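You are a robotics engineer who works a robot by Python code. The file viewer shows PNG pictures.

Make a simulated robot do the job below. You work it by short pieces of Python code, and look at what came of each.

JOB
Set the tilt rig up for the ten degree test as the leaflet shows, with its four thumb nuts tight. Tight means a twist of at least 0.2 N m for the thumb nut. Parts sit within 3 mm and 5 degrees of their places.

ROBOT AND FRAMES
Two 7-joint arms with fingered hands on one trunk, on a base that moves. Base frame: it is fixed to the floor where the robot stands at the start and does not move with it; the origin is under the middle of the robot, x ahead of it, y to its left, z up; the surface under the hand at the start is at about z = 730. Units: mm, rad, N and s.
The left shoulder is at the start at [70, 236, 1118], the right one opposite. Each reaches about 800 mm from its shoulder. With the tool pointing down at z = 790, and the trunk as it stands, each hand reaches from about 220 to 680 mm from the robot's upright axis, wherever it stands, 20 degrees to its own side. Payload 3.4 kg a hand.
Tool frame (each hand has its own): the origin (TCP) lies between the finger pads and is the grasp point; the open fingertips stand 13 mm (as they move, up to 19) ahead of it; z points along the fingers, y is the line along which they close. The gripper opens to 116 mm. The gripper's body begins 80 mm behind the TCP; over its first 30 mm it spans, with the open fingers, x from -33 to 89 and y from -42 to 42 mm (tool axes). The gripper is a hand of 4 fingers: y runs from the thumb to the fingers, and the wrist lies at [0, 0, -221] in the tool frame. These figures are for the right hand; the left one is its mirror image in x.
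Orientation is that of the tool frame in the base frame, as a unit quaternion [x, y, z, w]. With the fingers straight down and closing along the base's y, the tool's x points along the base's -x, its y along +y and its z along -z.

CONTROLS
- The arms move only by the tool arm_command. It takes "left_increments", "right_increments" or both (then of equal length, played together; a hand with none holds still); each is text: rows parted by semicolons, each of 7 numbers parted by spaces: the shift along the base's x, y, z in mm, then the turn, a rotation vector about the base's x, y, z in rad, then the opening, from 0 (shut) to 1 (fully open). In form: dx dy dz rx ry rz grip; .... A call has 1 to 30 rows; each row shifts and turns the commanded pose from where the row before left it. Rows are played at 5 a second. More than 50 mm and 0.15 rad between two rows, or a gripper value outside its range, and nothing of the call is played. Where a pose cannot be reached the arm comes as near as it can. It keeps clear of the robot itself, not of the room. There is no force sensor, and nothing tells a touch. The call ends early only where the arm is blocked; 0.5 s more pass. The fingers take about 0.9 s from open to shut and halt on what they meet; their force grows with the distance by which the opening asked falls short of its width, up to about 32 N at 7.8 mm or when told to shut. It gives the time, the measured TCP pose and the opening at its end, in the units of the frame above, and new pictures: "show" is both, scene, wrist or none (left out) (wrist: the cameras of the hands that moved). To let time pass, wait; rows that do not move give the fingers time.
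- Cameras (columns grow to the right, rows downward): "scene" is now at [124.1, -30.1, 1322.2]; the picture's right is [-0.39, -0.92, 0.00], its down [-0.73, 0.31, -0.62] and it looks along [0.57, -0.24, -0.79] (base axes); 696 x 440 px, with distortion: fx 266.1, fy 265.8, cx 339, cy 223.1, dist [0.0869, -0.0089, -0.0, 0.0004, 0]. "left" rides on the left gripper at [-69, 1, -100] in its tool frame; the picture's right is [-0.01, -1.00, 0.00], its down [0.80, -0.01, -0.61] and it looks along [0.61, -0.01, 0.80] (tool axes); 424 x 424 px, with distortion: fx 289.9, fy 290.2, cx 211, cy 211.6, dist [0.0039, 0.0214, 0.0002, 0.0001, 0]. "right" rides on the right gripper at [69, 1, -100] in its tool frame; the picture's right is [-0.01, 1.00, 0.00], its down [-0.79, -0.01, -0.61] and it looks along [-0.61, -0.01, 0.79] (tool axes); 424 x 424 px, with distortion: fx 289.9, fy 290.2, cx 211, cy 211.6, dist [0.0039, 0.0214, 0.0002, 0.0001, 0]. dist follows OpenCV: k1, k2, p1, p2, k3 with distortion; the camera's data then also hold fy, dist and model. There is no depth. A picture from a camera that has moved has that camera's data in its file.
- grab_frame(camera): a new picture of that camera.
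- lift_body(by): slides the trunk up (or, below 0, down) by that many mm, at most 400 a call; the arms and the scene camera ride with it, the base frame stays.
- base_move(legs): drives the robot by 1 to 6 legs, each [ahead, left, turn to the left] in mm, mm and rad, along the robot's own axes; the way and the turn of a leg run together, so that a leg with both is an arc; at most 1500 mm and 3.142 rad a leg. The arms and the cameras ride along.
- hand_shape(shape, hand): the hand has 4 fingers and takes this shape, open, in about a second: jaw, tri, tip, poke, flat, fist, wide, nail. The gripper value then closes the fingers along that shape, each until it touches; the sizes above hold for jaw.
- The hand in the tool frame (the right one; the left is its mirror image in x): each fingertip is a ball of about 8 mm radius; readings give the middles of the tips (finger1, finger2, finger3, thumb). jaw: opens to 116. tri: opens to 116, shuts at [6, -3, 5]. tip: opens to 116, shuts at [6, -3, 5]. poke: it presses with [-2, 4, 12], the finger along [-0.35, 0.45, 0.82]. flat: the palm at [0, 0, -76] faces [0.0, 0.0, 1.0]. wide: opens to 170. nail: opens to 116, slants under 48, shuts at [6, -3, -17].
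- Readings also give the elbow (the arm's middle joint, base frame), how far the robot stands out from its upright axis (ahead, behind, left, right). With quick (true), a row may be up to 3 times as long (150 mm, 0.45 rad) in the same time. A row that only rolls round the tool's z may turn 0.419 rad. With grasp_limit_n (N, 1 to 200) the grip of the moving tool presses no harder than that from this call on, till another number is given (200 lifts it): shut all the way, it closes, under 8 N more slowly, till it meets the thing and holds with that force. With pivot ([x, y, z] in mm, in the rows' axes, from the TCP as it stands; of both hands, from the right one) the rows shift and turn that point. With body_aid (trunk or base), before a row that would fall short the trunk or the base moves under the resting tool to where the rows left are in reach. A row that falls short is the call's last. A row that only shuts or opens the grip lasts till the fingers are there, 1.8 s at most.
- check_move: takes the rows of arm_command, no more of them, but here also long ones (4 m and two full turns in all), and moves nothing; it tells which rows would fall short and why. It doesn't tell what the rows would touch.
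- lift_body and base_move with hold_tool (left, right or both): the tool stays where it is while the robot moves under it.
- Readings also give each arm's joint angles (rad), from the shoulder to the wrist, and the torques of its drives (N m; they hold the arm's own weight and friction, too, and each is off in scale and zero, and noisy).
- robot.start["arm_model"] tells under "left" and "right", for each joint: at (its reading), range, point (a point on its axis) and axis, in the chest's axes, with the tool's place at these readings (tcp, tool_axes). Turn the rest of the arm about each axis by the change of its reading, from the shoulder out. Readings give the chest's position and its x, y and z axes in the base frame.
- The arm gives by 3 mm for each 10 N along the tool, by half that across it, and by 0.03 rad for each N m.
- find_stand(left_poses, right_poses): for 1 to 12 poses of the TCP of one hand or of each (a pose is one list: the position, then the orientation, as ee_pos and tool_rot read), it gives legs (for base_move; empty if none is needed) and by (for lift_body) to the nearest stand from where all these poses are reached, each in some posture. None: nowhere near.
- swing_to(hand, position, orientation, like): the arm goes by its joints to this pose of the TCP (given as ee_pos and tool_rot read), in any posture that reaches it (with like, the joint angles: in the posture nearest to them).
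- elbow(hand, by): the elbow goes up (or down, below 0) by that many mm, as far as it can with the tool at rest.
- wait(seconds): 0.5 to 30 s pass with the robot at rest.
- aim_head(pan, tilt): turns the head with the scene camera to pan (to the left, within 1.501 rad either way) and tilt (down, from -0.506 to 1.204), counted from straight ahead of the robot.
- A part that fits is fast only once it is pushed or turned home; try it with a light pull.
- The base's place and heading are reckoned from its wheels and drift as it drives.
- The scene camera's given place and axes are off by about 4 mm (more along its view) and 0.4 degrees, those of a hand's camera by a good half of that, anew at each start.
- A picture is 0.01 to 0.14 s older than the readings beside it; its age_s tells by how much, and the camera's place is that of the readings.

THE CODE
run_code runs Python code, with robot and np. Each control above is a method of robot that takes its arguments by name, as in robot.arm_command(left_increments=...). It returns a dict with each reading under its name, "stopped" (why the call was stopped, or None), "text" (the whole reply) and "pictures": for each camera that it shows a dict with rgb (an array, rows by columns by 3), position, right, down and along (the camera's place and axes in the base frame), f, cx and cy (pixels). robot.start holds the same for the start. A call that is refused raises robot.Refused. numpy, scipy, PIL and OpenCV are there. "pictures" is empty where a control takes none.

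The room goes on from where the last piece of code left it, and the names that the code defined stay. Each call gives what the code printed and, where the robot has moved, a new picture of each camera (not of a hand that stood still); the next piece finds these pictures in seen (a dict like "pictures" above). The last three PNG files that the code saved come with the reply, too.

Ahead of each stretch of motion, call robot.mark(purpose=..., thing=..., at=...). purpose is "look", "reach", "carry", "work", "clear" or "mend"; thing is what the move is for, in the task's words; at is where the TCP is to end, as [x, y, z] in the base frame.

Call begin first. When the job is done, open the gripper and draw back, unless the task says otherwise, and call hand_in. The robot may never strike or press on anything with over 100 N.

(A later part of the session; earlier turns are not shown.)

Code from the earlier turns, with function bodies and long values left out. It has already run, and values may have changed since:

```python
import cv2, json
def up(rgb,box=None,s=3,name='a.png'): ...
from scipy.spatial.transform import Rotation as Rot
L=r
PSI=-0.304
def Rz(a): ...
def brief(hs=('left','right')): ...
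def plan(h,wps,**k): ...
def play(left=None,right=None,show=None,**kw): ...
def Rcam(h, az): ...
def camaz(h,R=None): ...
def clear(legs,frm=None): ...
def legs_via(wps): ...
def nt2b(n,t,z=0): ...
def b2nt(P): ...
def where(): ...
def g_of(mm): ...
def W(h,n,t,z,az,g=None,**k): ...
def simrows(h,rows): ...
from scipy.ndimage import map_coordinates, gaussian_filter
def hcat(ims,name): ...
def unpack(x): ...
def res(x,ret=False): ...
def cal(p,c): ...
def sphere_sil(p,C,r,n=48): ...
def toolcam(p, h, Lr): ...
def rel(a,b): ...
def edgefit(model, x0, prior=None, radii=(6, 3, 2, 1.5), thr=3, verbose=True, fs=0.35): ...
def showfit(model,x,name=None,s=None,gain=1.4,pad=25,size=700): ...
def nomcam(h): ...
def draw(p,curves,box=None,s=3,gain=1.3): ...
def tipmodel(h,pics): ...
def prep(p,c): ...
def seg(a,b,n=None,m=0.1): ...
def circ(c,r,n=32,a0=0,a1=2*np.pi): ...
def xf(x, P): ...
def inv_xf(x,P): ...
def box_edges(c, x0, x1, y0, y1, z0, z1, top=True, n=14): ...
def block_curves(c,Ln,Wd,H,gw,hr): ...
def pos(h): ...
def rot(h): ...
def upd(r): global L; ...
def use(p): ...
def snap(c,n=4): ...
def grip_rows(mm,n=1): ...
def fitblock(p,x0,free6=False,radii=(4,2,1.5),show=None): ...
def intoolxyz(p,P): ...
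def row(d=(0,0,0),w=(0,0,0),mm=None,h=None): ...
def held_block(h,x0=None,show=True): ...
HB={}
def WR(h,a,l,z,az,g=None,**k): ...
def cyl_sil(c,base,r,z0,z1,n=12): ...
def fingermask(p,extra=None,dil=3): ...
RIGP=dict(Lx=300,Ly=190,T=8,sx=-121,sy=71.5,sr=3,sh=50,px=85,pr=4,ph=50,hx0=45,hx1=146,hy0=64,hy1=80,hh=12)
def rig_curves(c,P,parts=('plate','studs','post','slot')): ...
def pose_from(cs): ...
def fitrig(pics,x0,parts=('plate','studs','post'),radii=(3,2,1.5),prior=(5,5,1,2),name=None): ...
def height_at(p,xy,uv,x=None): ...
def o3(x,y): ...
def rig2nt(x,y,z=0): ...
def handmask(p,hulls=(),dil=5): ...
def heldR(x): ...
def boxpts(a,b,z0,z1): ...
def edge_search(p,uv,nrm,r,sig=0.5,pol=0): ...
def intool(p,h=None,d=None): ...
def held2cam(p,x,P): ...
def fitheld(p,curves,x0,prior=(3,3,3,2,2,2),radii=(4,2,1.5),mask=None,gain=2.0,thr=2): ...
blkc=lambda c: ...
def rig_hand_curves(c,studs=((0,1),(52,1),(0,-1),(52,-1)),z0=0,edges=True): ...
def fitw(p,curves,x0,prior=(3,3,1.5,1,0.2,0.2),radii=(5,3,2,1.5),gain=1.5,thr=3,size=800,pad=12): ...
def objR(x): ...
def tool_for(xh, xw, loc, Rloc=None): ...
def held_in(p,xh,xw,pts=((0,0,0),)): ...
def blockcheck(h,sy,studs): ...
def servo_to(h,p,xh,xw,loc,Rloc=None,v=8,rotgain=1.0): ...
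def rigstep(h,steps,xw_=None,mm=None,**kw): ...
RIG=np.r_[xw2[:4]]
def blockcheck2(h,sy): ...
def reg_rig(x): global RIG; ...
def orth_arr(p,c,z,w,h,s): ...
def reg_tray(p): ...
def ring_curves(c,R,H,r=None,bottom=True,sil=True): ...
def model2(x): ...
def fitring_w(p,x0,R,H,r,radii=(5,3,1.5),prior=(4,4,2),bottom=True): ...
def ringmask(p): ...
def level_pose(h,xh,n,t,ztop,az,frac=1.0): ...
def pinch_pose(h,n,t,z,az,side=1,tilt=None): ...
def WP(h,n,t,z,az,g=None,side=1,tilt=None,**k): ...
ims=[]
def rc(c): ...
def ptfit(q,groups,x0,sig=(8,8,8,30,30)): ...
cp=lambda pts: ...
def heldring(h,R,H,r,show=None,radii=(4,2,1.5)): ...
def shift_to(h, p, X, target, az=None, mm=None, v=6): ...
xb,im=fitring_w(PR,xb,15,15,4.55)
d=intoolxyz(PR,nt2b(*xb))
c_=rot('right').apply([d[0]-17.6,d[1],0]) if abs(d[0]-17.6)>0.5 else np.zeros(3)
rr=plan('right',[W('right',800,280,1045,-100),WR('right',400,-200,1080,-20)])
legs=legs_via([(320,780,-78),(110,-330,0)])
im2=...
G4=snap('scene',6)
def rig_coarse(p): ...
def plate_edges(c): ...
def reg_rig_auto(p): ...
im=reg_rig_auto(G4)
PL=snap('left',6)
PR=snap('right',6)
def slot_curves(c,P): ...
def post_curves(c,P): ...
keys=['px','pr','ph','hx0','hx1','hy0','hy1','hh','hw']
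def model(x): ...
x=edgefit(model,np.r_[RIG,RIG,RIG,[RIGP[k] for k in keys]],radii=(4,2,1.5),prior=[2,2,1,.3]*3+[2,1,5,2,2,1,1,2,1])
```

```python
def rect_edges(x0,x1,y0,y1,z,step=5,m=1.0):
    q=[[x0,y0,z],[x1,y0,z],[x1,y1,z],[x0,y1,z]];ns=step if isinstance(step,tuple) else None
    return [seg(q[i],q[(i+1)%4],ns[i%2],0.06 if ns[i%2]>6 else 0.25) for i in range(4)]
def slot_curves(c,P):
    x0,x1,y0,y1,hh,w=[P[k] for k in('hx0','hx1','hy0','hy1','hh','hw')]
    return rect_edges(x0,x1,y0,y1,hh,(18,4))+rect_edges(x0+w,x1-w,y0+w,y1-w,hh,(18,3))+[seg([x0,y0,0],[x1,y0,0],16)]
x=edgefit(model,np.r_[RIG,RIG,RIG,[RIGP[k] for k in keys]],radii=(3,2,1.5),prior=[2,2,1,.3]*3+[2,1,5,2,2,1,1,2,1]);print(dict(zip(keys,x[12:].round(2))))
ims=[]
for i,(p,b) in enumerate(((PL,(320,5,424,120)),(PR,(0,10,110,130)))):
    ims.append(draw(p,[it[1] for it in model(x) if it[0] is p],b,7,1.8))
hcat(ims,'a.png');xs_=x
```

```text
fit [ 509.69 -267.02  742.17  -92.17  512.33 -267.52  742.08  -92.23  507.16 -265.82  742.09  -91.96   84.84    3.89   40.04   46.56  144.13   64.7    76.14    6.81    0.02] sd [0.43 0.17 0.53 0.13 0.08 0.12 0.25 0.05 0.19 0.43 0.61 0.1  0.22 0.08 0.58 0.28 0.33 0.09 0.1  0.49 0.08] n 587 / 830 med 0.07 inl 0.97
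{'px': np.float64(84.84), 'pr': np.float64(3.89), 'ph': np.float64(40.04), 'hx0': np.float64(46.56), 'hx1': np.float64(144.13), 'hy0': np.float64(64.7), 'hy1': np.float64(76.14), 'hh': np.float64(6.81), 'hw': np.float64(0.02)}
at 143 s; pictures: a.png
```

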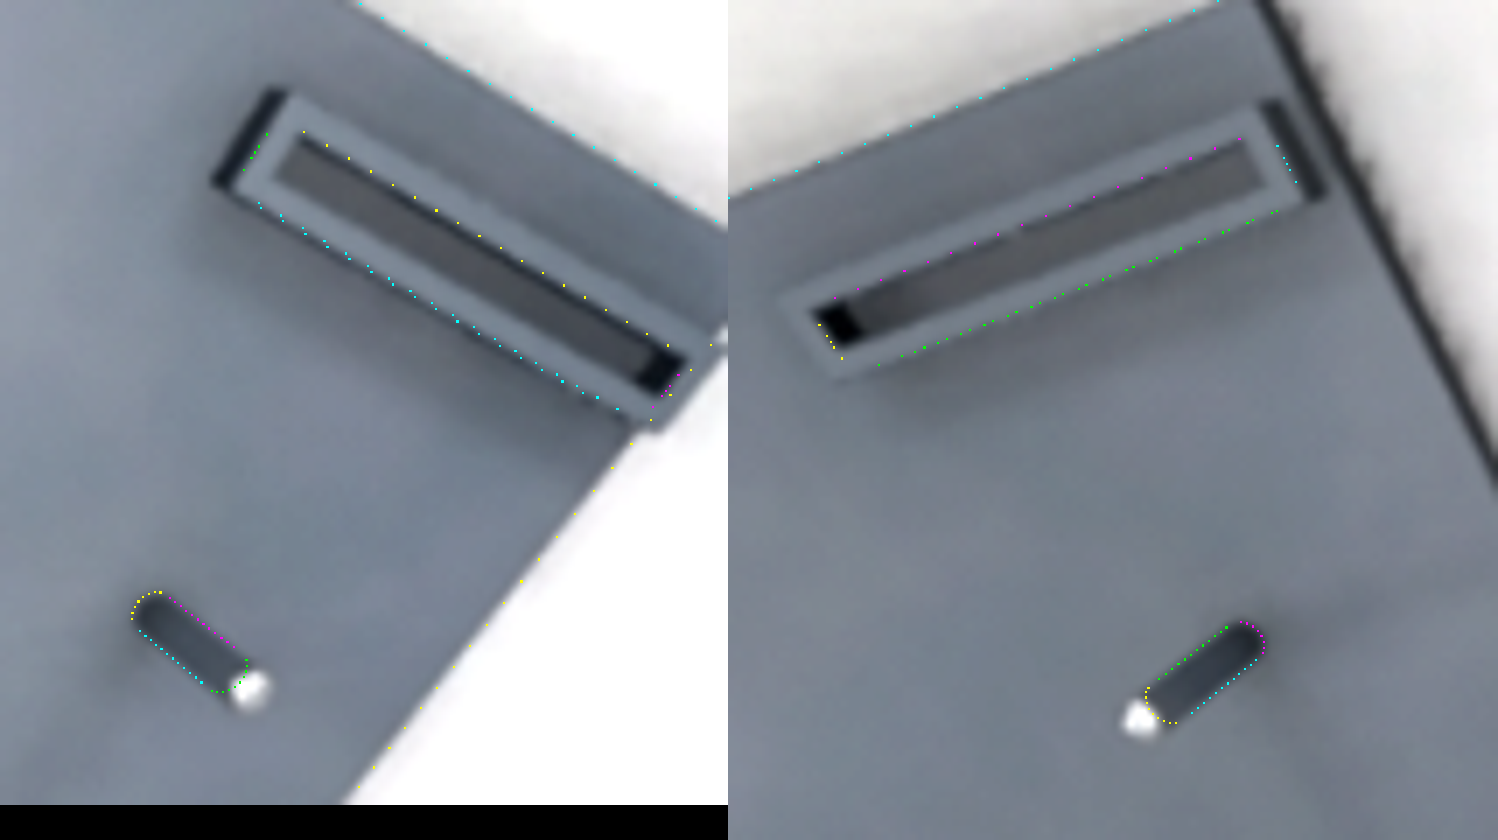

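```python
print([height_at(p,[85,0],uv,xx) for p,uv,xx in((PL,(320+250/7-.5,5+688/7-.5),xs_[4:8]),(PR,(412/7-.5,10+718/7-.5),xs_[8:12]))])
RIGP.update(px=85,pr=3.9,ph=51.5)
def round_target(h,xh,xw,loc,az,frac=1.0):
    # tool pose: held round part's top centre at loc (rig frame), its axis upright, camera toward az (desk deg)
    Rt=Rot.from_rotvec((objR(xw)*objR(xw[:4]).inv()).as_rotvec())*Rcam(h,np.radians(az)+PSI)*Rot.from_rotvec(-np.radians([xh[3],xh[4],0])*frac)
    return xf(xw,[loc])[0]-Rt.apply(xh[:3]),Rt
robot.mark(purpose="carry",thing="the red spacer onto the post",at=list(xf(RIG,[[55,0,15]])[0]))
p1,R1=round_target('left',HB['left'],RIG,[85,0,52+20+25],0)
rl=plan('left',[dict(p=p1,R=R1)]);rr=plan('right',[W('right',500,-560,890,-30)])
o=simrows('left',rl);o=simrows('right',rr)
r=play(left=rl,right=rr);brief()
def ringhull(p,xh,R,H): return held2cam(p,xh,np.vstack([circ([0,0,0],R),circ([0,0,-H],R)]))
def rig_post_curves(c,z0=0,stack=()):
    out=rig_hand_curves(c,());b=np.array([85.,0,0]);a=np.arctan2(c[1],c[0]-85);pr=RIGP['pr']
    if z0<44: out+=cyl_sil(c,b,pr,z0+2,48)
    if not stack: out.append(circ(b,pr,8,a-1.2,a+1.2))
    else:
        out+=[circ(b+[0,0,z0],15,48),circ(b,15,20,a-1.25,a+1.25)]+cyl_sil(c,b,15,1,z0-1,10)
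    return out
PL,im=heldring('left',15,20,4.55);handmask(PL,[ringhull(PL,HB['left'],15,20)],dil=3)
xw,im2=fitw(PL,rig_post_curves,RIG);hcat([im,im2],'a.png')
print(held_in(PL,HB['left'],xw,[(0,0,-20),(0,0,0)]))
```

```text
[(np.float64(50.9), np.float64(0.29)), (np.float64(51.4), np.float64(0.76))]
left rows 9 err 0.0/0.000 clr 196 q [ 1.35  0.31 -1.7   1.67 -1.84  1.5  -0.19] elb [ 419.  -57. 1114.]
right rows 6 err 0.0/0.000 clr 557 q [ 1.64  1.02 -1.87  2.08 -1.65  1.35  0.03] elb [ 334. -806. 1181.]
t 145.6 stopped None base [-68.5, -345.3, -0.332] chest z 1174.5 head [0.0, 1.1]
  left [ 333.1 -452.1  836.3] z [ 0.04  0.09 -0.99] y [0.34 0.94 0.1 ] gap 55.8 tri q [1.354, 0.333, -1.695, 1.7, -1.834, 1.503, -0.182] tau [9.02, -0.16, 4.19, 1.77, 0.25, 0.09, 0.23] elb [338.1, -170.7, 1115.0]
  right [ 248.9 -674.6  887.6] z [ 0. -0. -1.] y [-0.77 -0.64  0.  ] gap 14.8 tri q [1.655, 1.007, -1.873, 2.082, -1.648, 1.346, 0.047] tau [9.79, -0.24, 6.17, 0.06, -0.04, -0.04, 0.03] elb [9.1, -849.9, 1181.3]
fit [  0.   -29.92  -4.75   8.16   0.51   0.  ] sd [0.29 0.13 0.43 0.82 0.56 0.01] n 49 / 104 med 0.09 inl 0.96
fit [ 510.99 -267.38  740.02  -92.27    0.03   -0.01] sd [0.32 0.14 0.47 0.17 0.16 0.14] n 54 / 232 med 0.08 inl 1.0
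(array([[84.13, -2.52, 76.93],
       [83.31, -2.62, 96.92]]), array([  2.05,  -1.65, -87.78]))
at 146 s; pictures: scene, right, left, a.png
```

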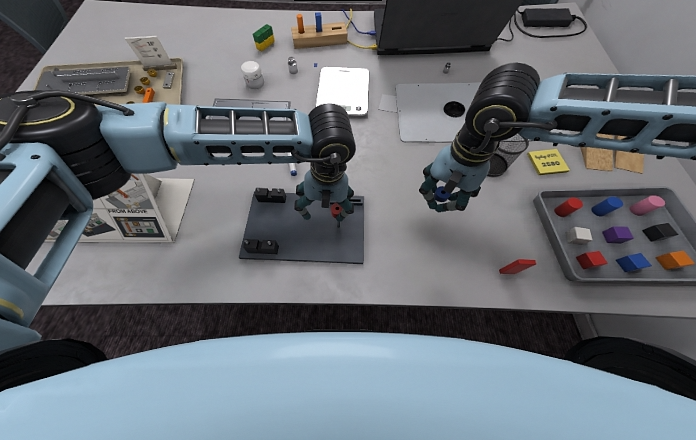

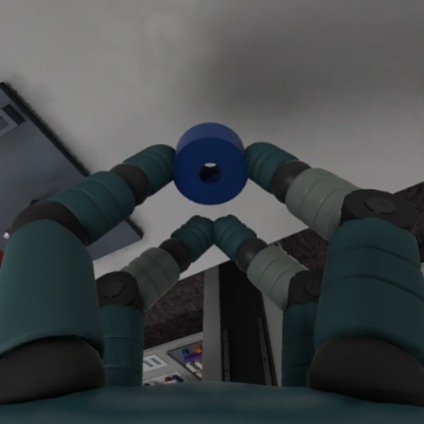

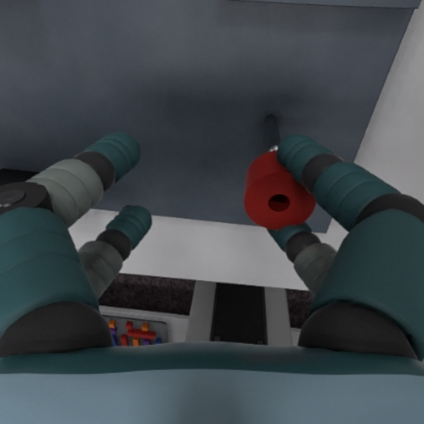

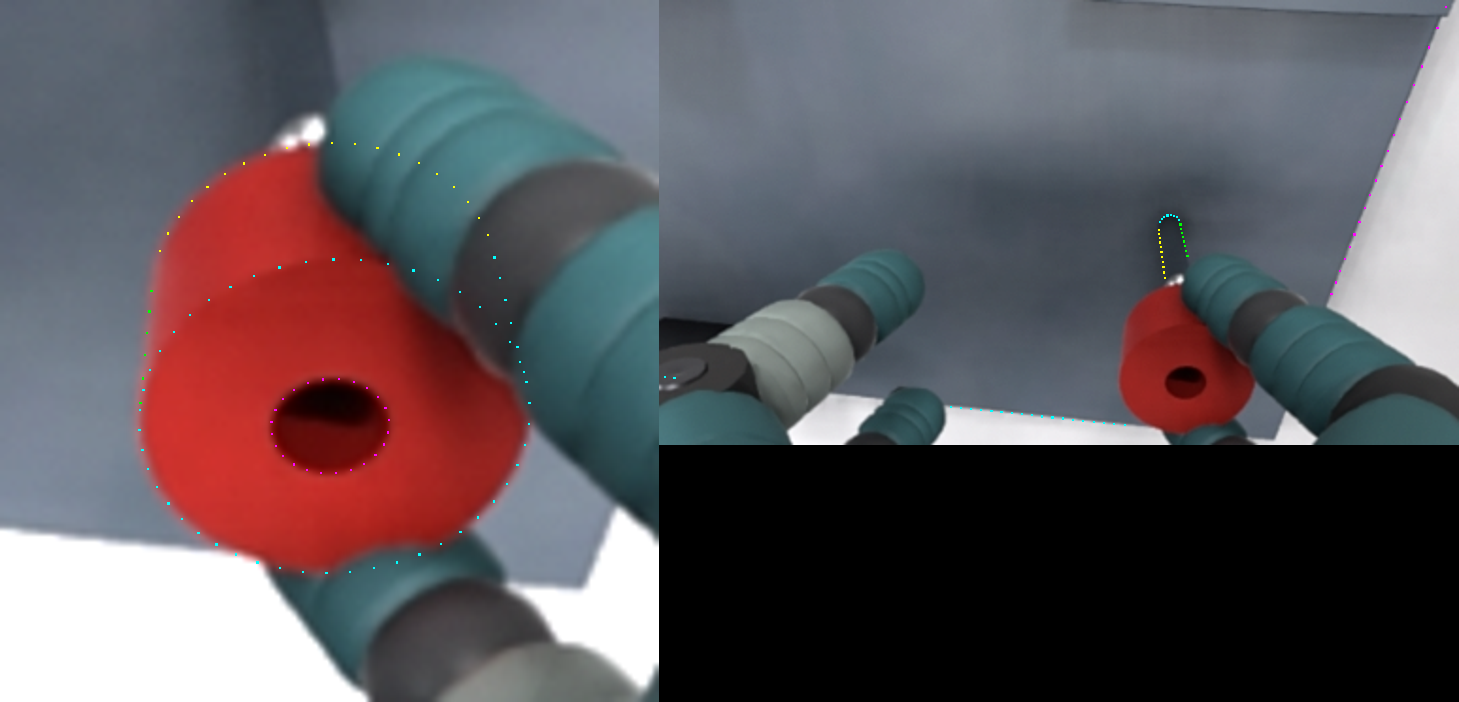

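```python
def ring_err(p,xh,xw,H,xy=(85,0)):
    P,_=held_in(p,xh,xw,[(0,0,-H),(0,0,0)]);e=P[0]-[xy[0],xy[1],0];t=np.degrees((P[1]-P[0])[:2]/H);print('bottom err',e.round(2),'lean',t.round(1));return e
def ring_servo(h,p,xw,H,zb,az,v=10,frac=1.0,xy=(85,0)):
    use(p);pt,Rt=round_target(h,HB[h],xw,[xy[0],xy[1],zb+H],az,frac)
    # aim the bottom of the bore
    pt=xf(xw,[[xy[0],xy[1],zb]])[0]-Rt.apply(HB[h][:3]+heldR(HB[h])@[0,0,-H])
    return play(**{h:plan(h,[dict(p=pt,R=Rt,v=v)])})
def ring_look(h,H,xw,z0=0,stack=(),name='a.png'):
    p,im=heldring(h,15,H,4.55);handmask(p,[ringhull(p,HB[h],15,H)],dil=3)
    x,im2=fitw(p,lambda c:rig_post_curves(c,z0,stack),xw,prior=(3,3,1.2,0.5,0.15,0.15));hcat([im,im2],name)
    return p,x,ring_err(p,HB[h],x,H)
r=ring_servo('left',PL,xw,20,55,0,frac=0.85)
PL,xw,e=ring_look('left',20,xw)
```

```text
fit [ -0.01 -29.86  -4.76   8.66   0.16   0.  ] sd [0.24 0.12 0.35 0.72 0.58 0.01] n 45 / 104 med 0.09 inl 0.98
fit [ 511.19 -267.16  740.36  -92.25    0.     -0.02] sd [0.33 0.17 0.4  0.17 0.13 0.13] n 44 / 232 med 0.05 inl 1.0
bottom err [ 0.59  0.29 54.23] lean [-1.6 -0.2]
at 147 s; pictures: scene, left, a.png
```

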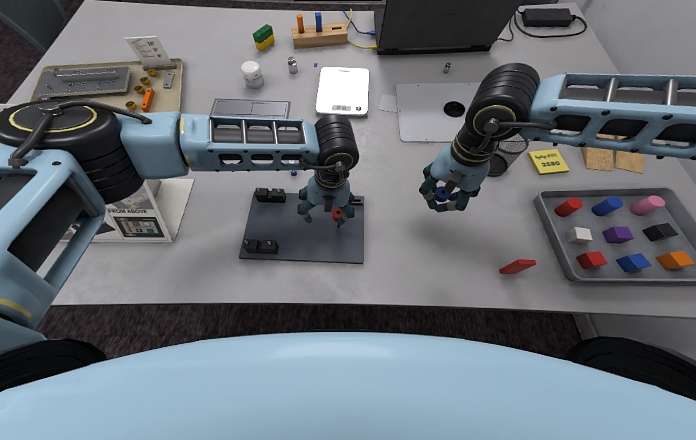

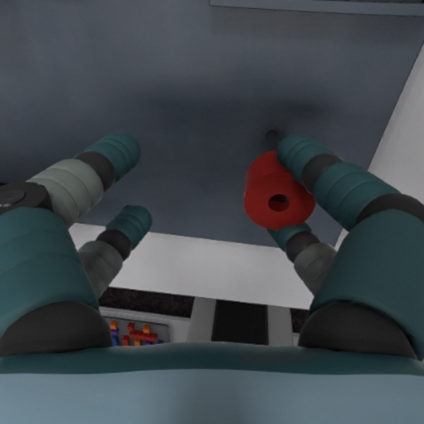

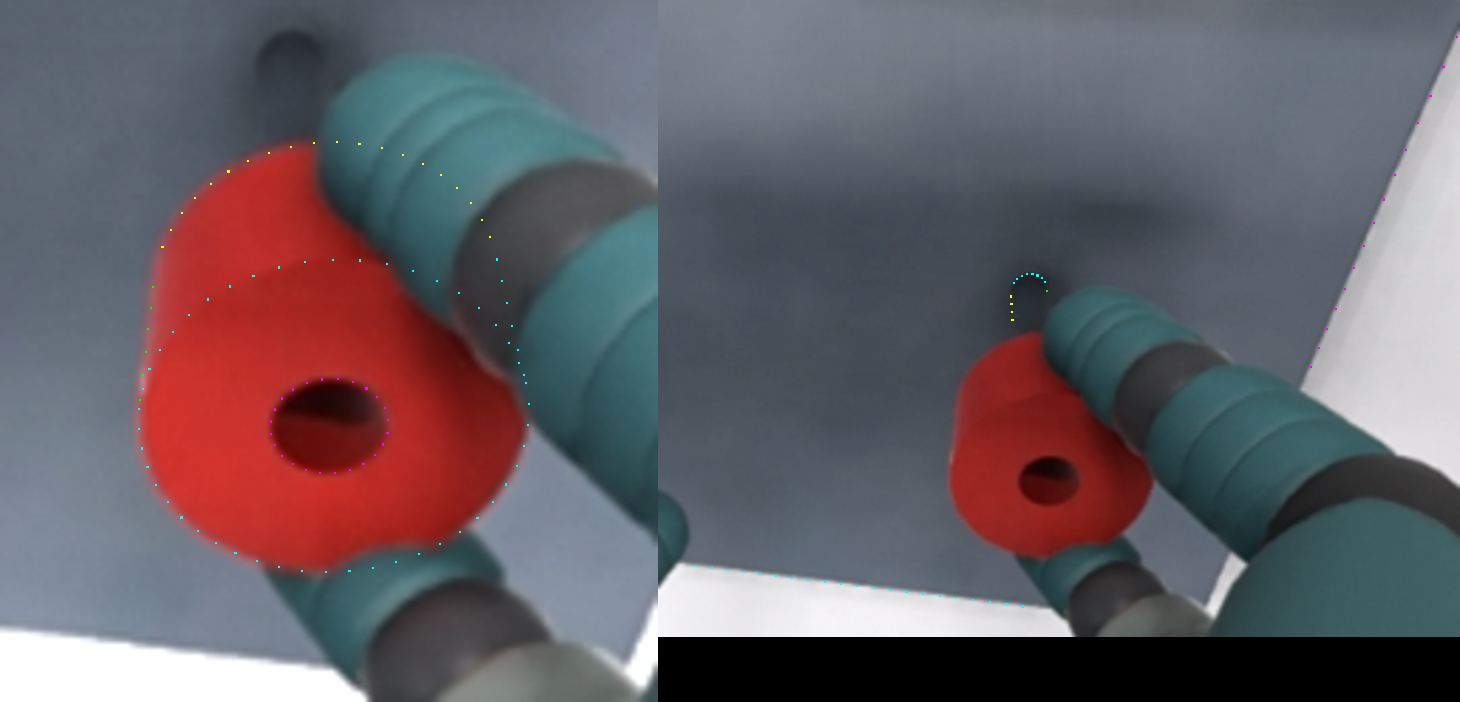

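```python
r=rigstep('left',[(-0.3,-0.25,-1.5),(0,0,-3),(0,0,-3.5)])
PL,xw,e=ring_look('left',20,xw);brief(['left'])
```

```text
fit [  0.06 -29.92  -4.66   8.57   0.18   0.  ] sd [0.28 0.14 0.41 1.2  0.62 0.01] n 40 / 104 med 0.1 inl 0.95
fit [ 510.41 -266.55  741.51  -92.21   -0.06   -0.06] sd [0.34 0.18 0.4  0.18 0.13 0.13] n 43 / 232 med 0.06 inl 1.0
bottom err [ 0.22  0.16 46.79] lean [-1.5 -0.2]
t 147.7 stopped None base [-68.5, -345.3, -0.332] chest z 1174.5 head [0.0, 1.1]
  left [ 335.38 -454.85  807.43] z [ 0.05  0.11 -0.99] y [0.34 0.93 0.12] gap 55.8 tri q [1.311, 0.291, -1.735, 1.621, -1.869, 1.47, -0.199] tau [8.68, -0.87, 3.91, 1.92, 0.18, 0.03, 0.27] elb [336.2, -183.3, 1098.7]
at 148 s; pictures: scene, left, a.png
```

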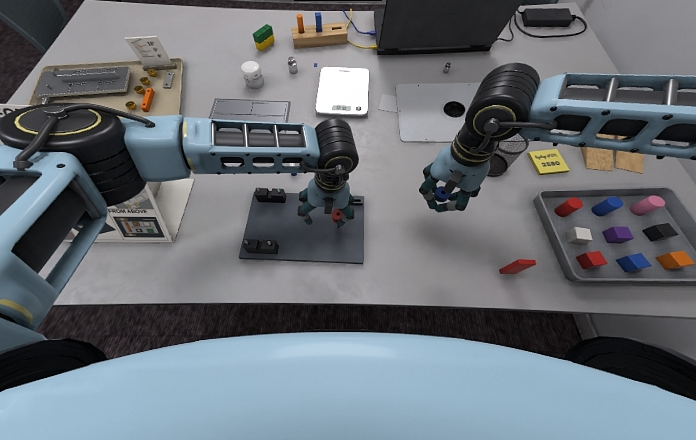

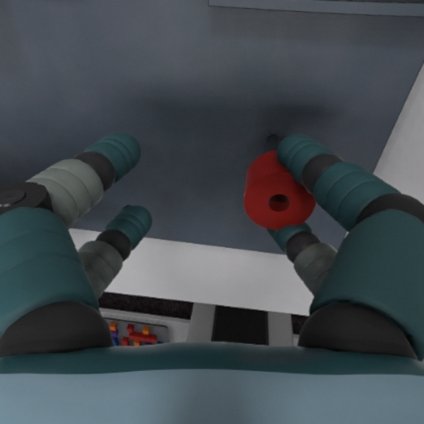

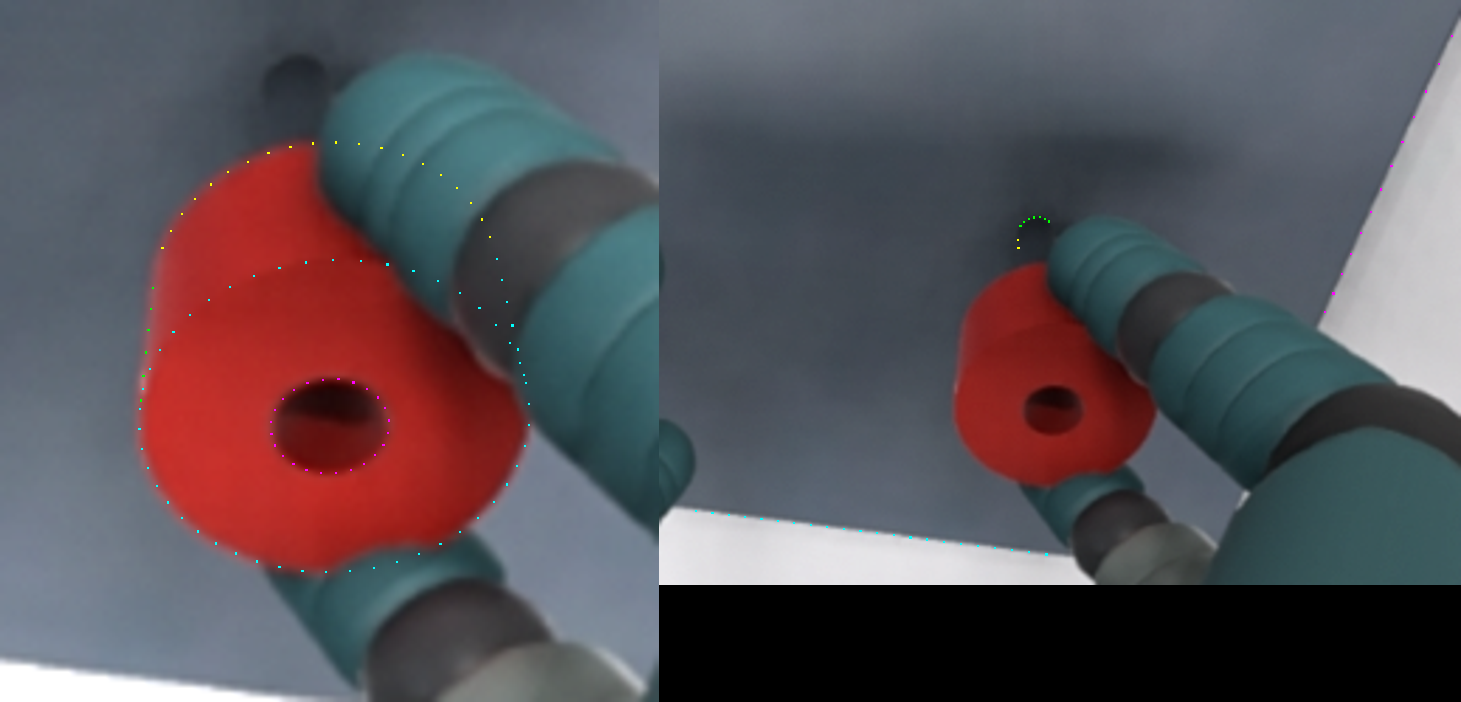

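```python
r=rigstep('left',[(0,0,-6),(0,0,-11),(0,0,-12),(0,0,-10),(0,0,-5),(0,0,-1.5),(3,0,0),(5,0,0),(5,0,0),(4,0,0),(0,0,0)]);brief(['left']);print(L['left_fingertips'])
PL=snap('left');up(np.clip(PL['rgb']*1.5,0,255).astype(np.uint8),(120,70,380,290),4,'a.png')
S=snap('scene');x,im=fitw(S,plate_edges,RIG,prior=(5,5,0.3,2,0.01,0.01),radii=(3,2,1.5))
```

```text
t 150.0 stopped None base [-68.5, -345.3, -0.332] chest z 1174.5 head [0.0, 1.1]
  left [ 329.1 -469.8  760.8] z [ 0.05  0.11 -0.99] y [0.34 0.93 0.12] gap 57.1 tri q [1.232, 0.199, -1.778, 1.477, -1.923, 1.395, -0.215] tau [8.6, -1.17, 3.64, 2.28, 0.18, 0.02, 0.28] elb [325.6, -204.8, 1076.5]
[[-19.1, 36.3, 4.6], [18.4, 37.4, 3.1], [18.5, -36.8, 3.7], [-19.6, -37.1, 3.8]]
fit [ 509.97 -266.89  741.51  -92.07    0.      0.  ] sd [0.2  0.17 0.27 0.1  0.01 0.01] n 165 / 172 med 0.14 inl 0.88
at 150 s; pictures: scene, left, a.png
```

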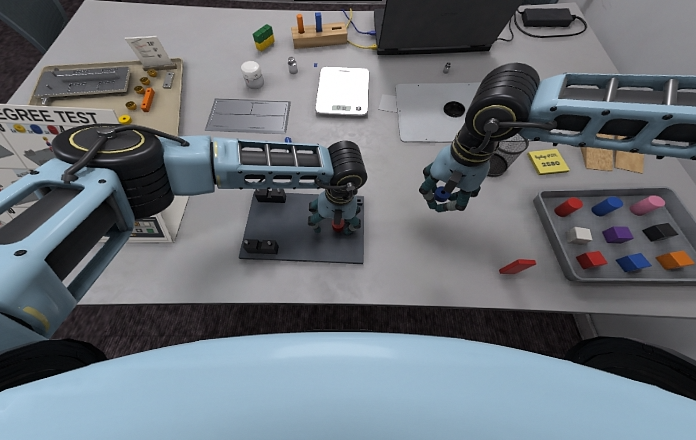

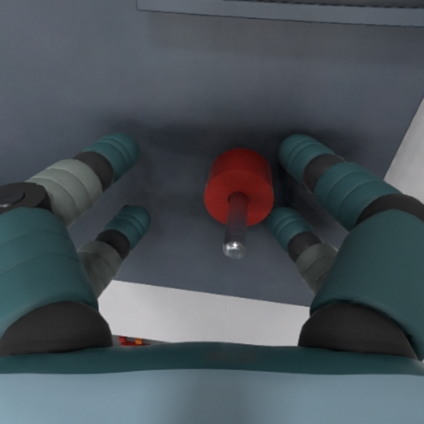

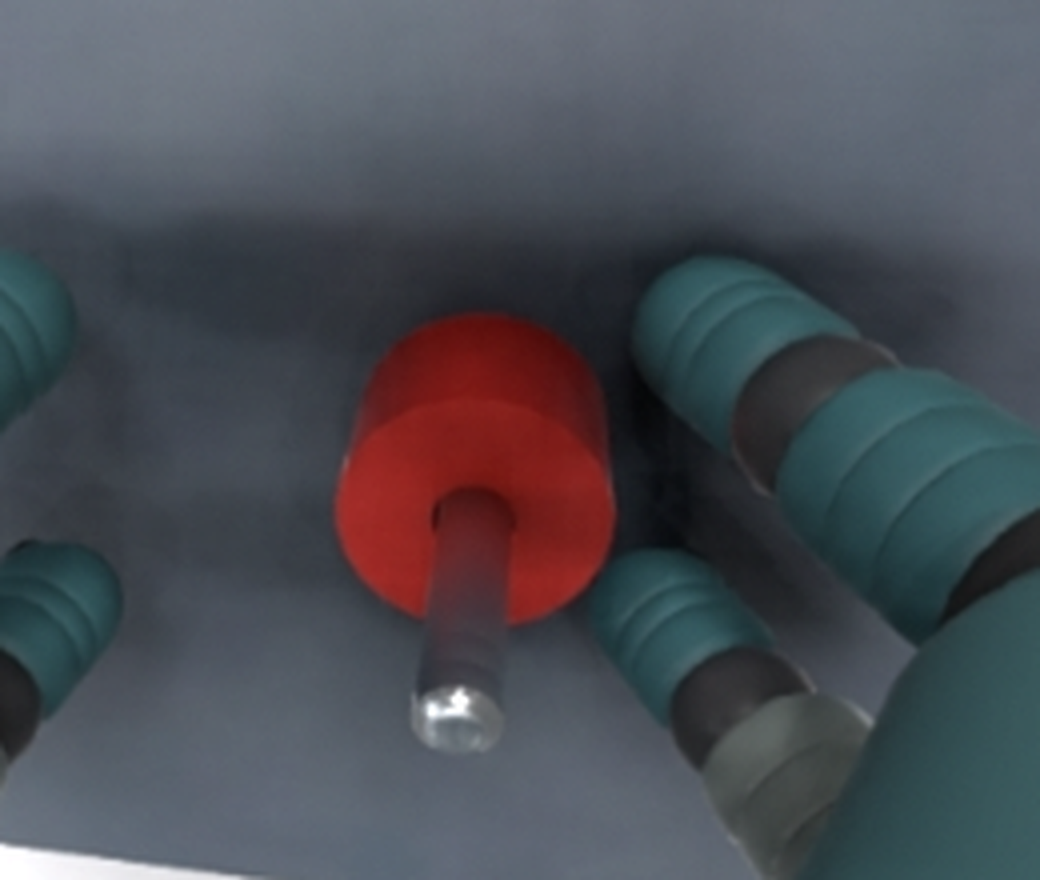

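```python
PL['mask']=fingermask(PL,dil=3)
def model(x):
    xx=x[:4];c=inv_xf(xx,PL['position']);b=np.array([85.,0,0]);a=np.arctan2(c[1],c[0]-85)
    cs=rig_hand_curves(c,())+[circ(b+[x[4],x[5],20],15,48),circ(b+[x[4],x[5],0],15,20,a-1.25,a+1.25)]+cyl_sil(c,b,x[6],23,48)+[circ(b+[0,0,x[7]],x[8],10,a+np.pi-1.2,a+np.pi+1.2),seg([50,x[9],x[10]],[145,x[9],x[10]],20),seg([50,x[9],0],[145,x[9],0],20)]
    return [(PL,xf(xx,C)) for C in cs]
x=edgefit(model,np.r_[xw[:4],0,0,3.9,51,3.5,64,10],prior=[3,3,2,.5,.6,.6,.3,2,.5,1,2],radii=(4,2,1.5));showfit(model,x,'b.png')
robot.mark(purpose="carry",thing="the blue spacer onto the post",at=list(xf(RIG,[[85,-16,35]])[0]))
use(PL);pl_=b2nt(pos('left'))
rl=plan('left',[dict(p=pos('left')+[0,0,70],v=30),WR('left',400,200,1080,10,60)])
p1,R1=round_target('right',HB['right'],RIG,[85,0,52+15+25],-20)
rr=[row(h='right')]*4+plan('right',[dict(p=p1,R=R1)],vmax=40)
o=simrows('left',rl);o=simrows('right',rr)
r=play(left=rl,right=rr)
PR,xw,e=ring_look('right',15,RIG,20,(1,))
```

```text
fit [ 511.23 -265.56  741.18  -92.18   -0.21   -0.68    3.96   51.8     3.76   64.1     1.93] sd [0.23 0.05 0.16 0.06 0.08 0.17 0.06 0.47 0.37 0.23 0.8 ] n 158 / 342 med 0.09 inl 0.97
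left rows 11 err 0.0/0.000 clr 197 q [ 1.7   0.97 -1.3   2.03 -1.33  1.87 -0.29] elb [ 331.   94. 1205.]
right rows 12 err 0.0/0.000 clr 341 q [ 1.48  0.24 -1.85  1.68 -1.7   1.31  0.26] elb [ 435. -625. 1144.]
fit [16.31  1.35 -1.6   1.27 -0.44  0.  ] sd [0.12 0.05 0.23 0.43 0.35 0.01] n 62 / 104 med 0.05 inl 0.98
fit [ 508.34 -266.12  742.28  -92.02   -0.04   -0.11] sd [0.21 0.05 0.46 0.13 0.14 0.13] n 96 / 312 med 0.12 inl 0.91
bottom err [ 3.08 -0.16 78.9 ] lean [-0.1 -0.5]
at 154 s; pictures: scene, right, left, b.png, a.png
```

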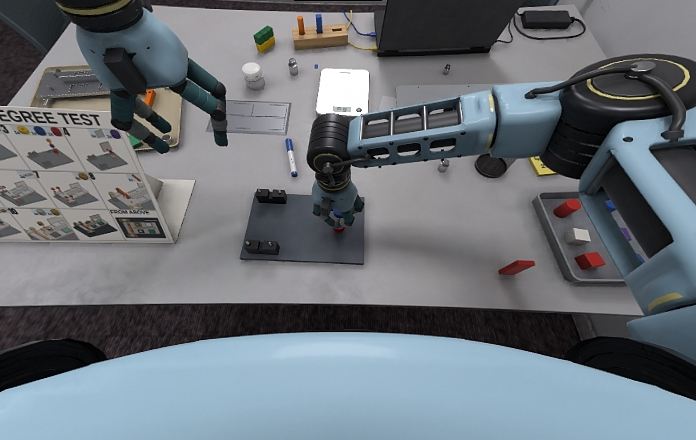

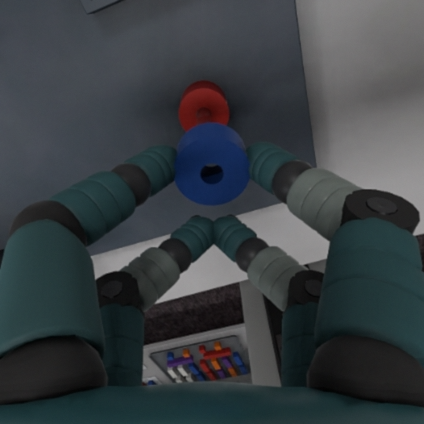

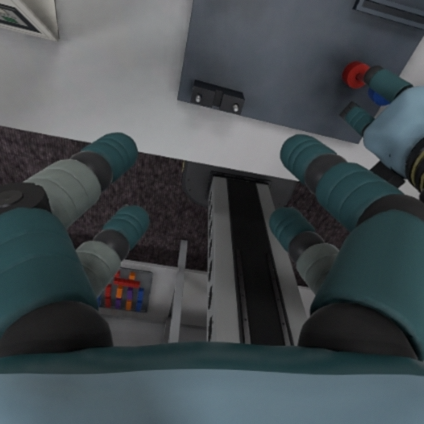

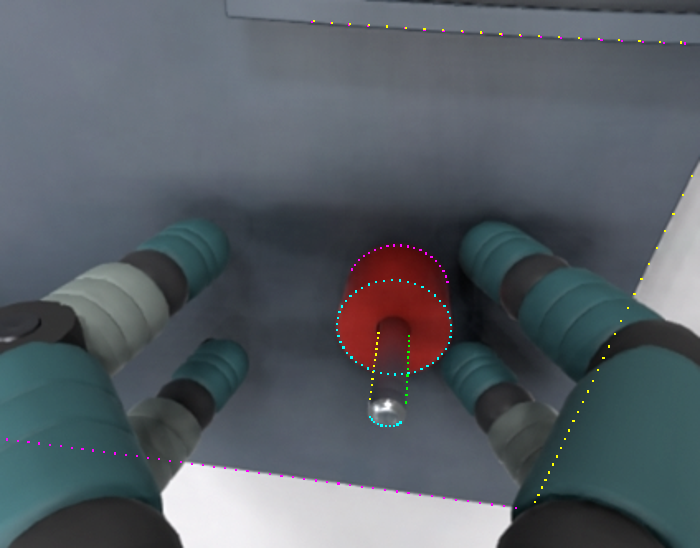

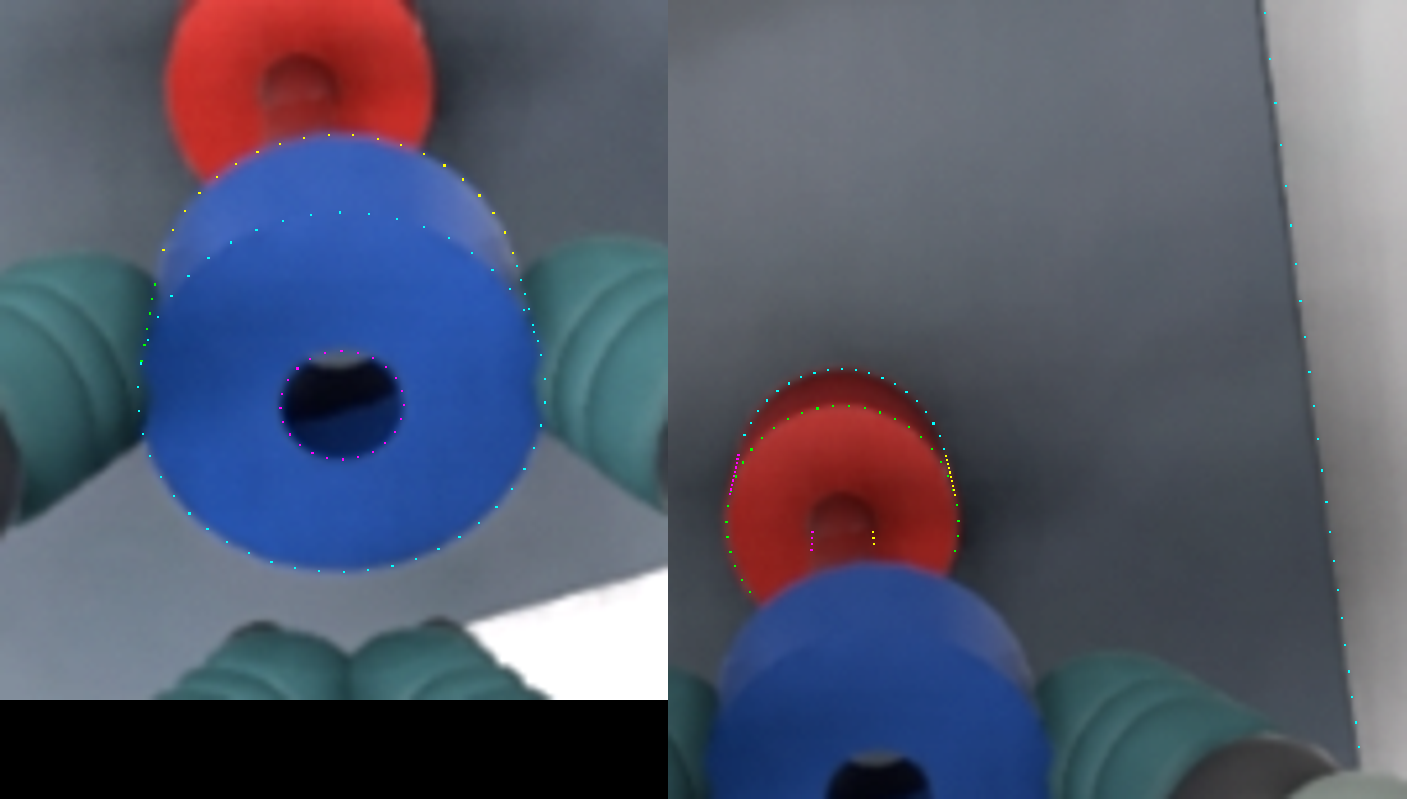

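```python
def rig_post_curves(c,z0=0,stack=()):
    out=rig_hand_curves(c,());b=np.array([85.,0,0]);a=np.arctan2(c[1],c[0]-85);pr=RIGP['pr']
    if z0<44: out+=cyl_sil(c,b,pr,z0+2,48)
    if not stack: out.append(circ(b,pr,8,a-1.2,a+1.2))
    else:
        o0=np.r_[stack[0],0];o1=np.r_[stack[-1],0]
        out+=[circ(b+o1+[0,0,z0],15,48),circ(b+o0,15,20,a-1.25,a+1.25)]+cyl_sil(c,b+o0,15,1,19,8)
    return out
STK=[(-0.2,-0.5)]
xw,_=fitw(PR,lambda c:rig_post_curves(c,20,STK),xw)
r=ring_servo('right',PR,xw,15,55,-20,v=12)
PR,xw,e=ring_look('right',15,xw,20,STK)
if np.hypot(e[0],e[1])>0.9:
    r=rigstep('right',[(-0.8*e[0],-0.8*e[1],-1.0)]);PR,xw,e=ring_look('right',15,xw,20,STK)
```

```text
fit [ 508.74 -266.27  741.7   -92.03   -0.09   -0.13] sd [0.23 0.05 0.54 0.14 0.17 0.16] n 93 / 308 med 0.09 inl 0.9
fit [16.23  1.34 -1.54  1.19 -0.38  0.  ] sd [0.14 0.06 0.25 0.45 0.42 0.01] n 59 / 104 med 0.08 inl 0.97
fit [ 509.07 -265.82  740.55  -92.12   -0.1    -0.1 ] sd [0.21 0.05 0.43 0.13 0.14 0.13] n 81 / 308 med 0.07 inl 0.91
bottom err [-0.79  0.08 54.98] lean [-0.3 -0.1]
at 155 s; pictures: scene, right, a.png
```

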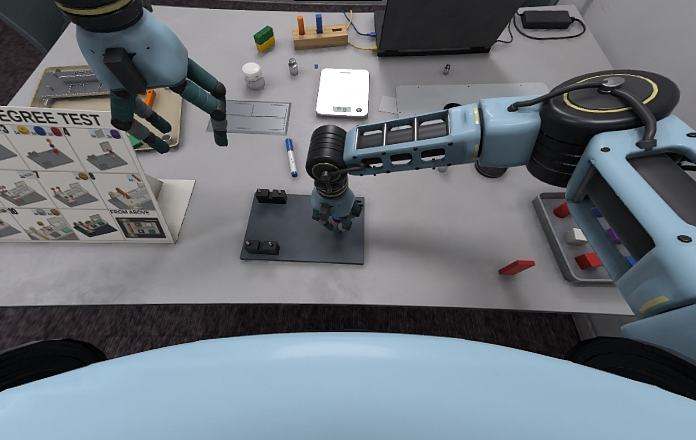

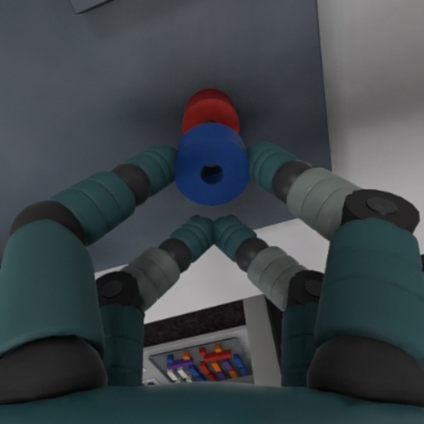

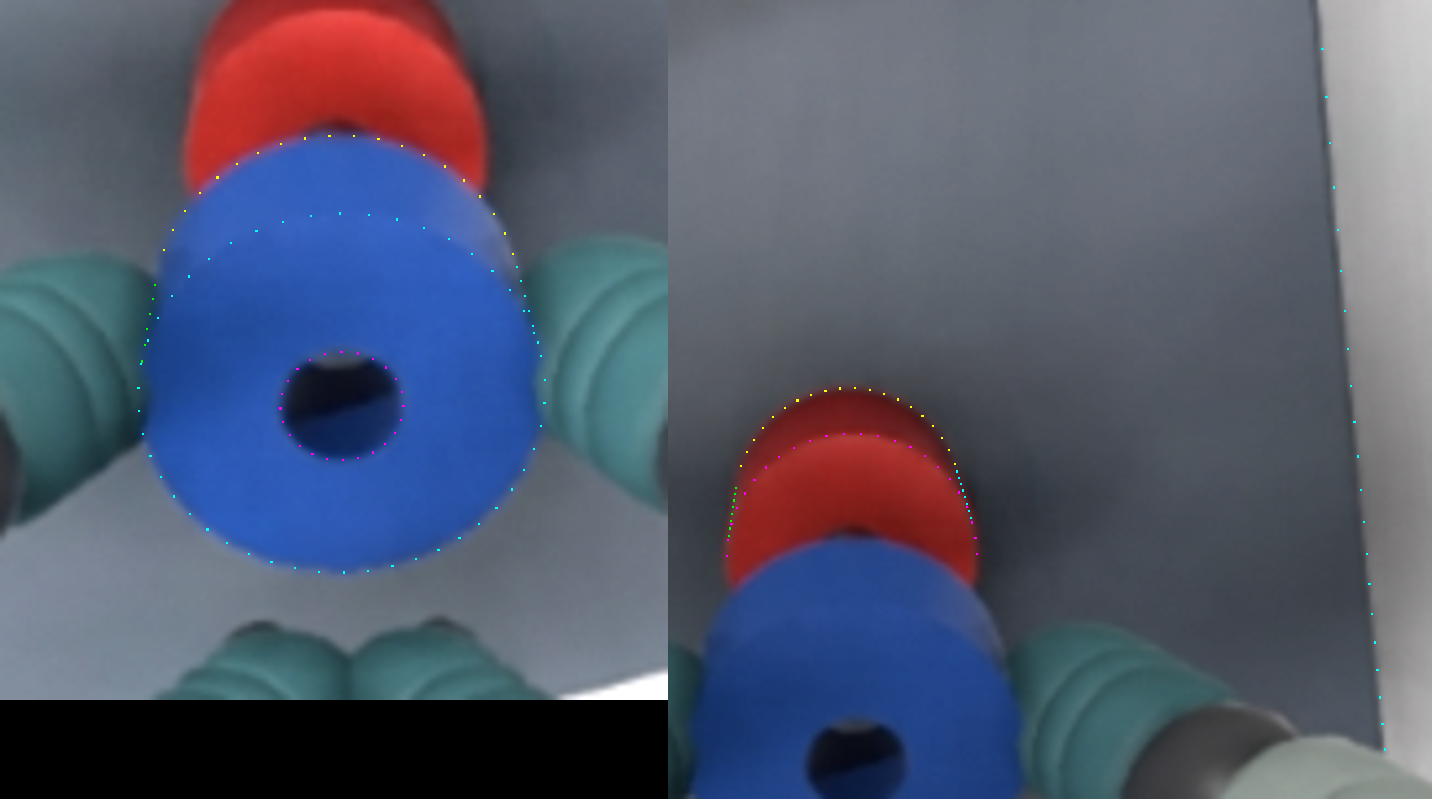

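```python
h0=HB['right'].copy()
r=rigstep('right',[(0.6,-0.05,-1.2),(0,0,-2.5),(0,0,-2.5),(0,0,-2.5)])
PR,xw,e=ring_look('right',15,xw,20,STK)
if e[2]<48.5 and np.abs(HB['right']-h0)[:3].max()<0.7 and np.abs(HB['right']-h0)[3:].max()<2:
    d=e[2]-20.3
    r=rigstep('right',[(0,0,-d*f) for f in(0.2,0.3,0.3,0.15,0.05)]);PR,im=heldring('right',15,15,4.55);e=ring_err(PR,HB['right'],xw,15)
```

```text
fit [16.34  1.32 -1.64  1.25 -2.89  0.  ] sd [0.14 0.06 0.25 0.5  0.38 0.01] n 61 / 104 med 0.06 inl 0.98
fit [ 509.44 -265.85  740.3   -92.12   -0.12   -0.07] sd [0.21 0.05 0.42 0.13 0.14 0.13] n 76 / 308 med 0.11 inl 0.88
bottom err [ 0.54  0.44 46.92] lean [0.5 2.3]
at 156 s; pictures: scene, right, a.png
```

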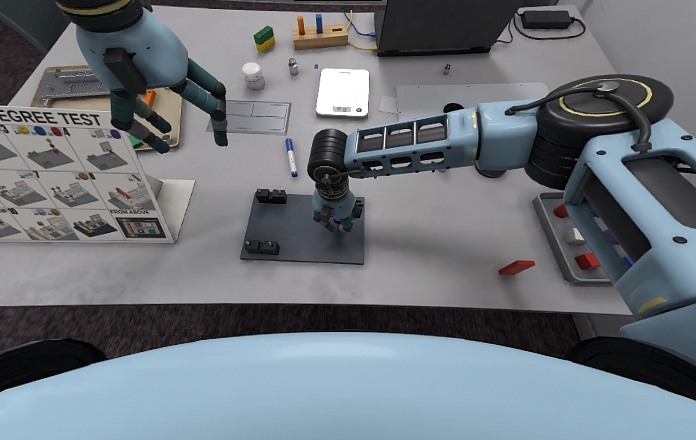

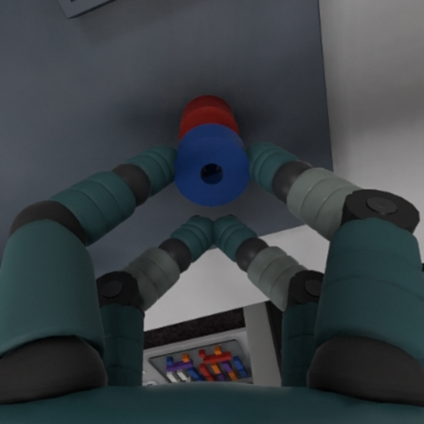

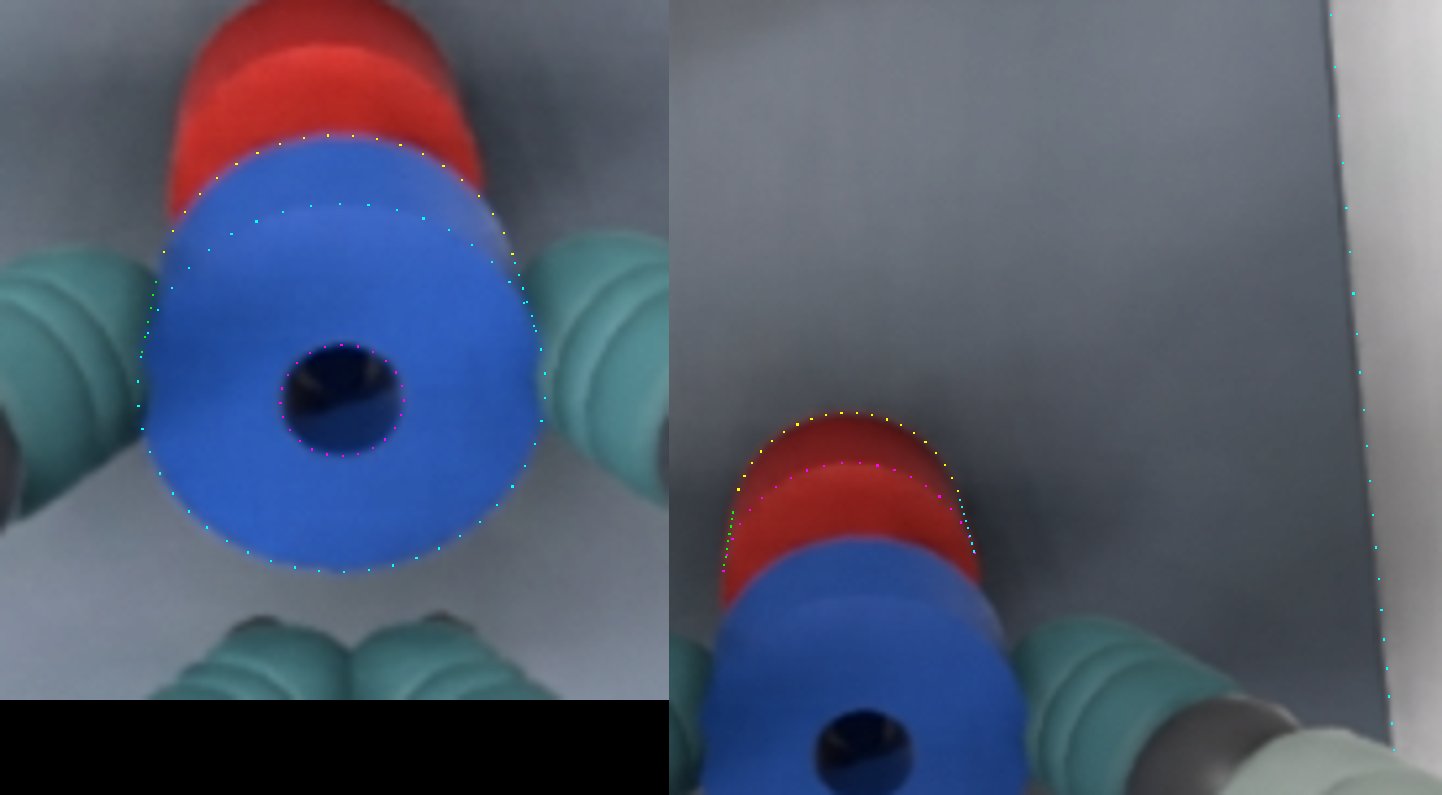

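```python
d=e[2]-20.3
r=rigstep('right',[(-0.35,-0.6,-2)]+[(0,0,-(d-2)*f) for f in(0.2,0.3,0.3,0.15,0.05)]);PR,im=heldring('right',15,15,4.55);e=ring_err(PR,HB['right'],xw,15);im.save('a.png');brief(['right'])
```

```text
fit [16.17  1.36 -1.68  1.58 -0.95  0.  ] sd [0.15 0.06 0.32 0.57 0.34 0.01] n 50 / 104 med 0.08 inl 0.98
bottom err [ 1.16 -0.79 21.84] lean [0.1 0.4]
t 157.5 stopped None base [-68.5, -345.3, -0.33] chest z 1179.3 head [0.0, 1.1]
  right [ 311.69 -472.15  775.41] z [-0.01 -0.03 -1.  ] y [-0.64 -0.77  0.03] gap 15.0 tri q [1.358, 0.194, -1.904, 1.559, -1.792, 1.229, 0.234] tau [11.48, -0.45, 5.3, 0.91, -0.09, -0.04, 0.04] elb [161.4, -703.1, 1111.7]
at 158 s; pictures: scene, right, a.png
```

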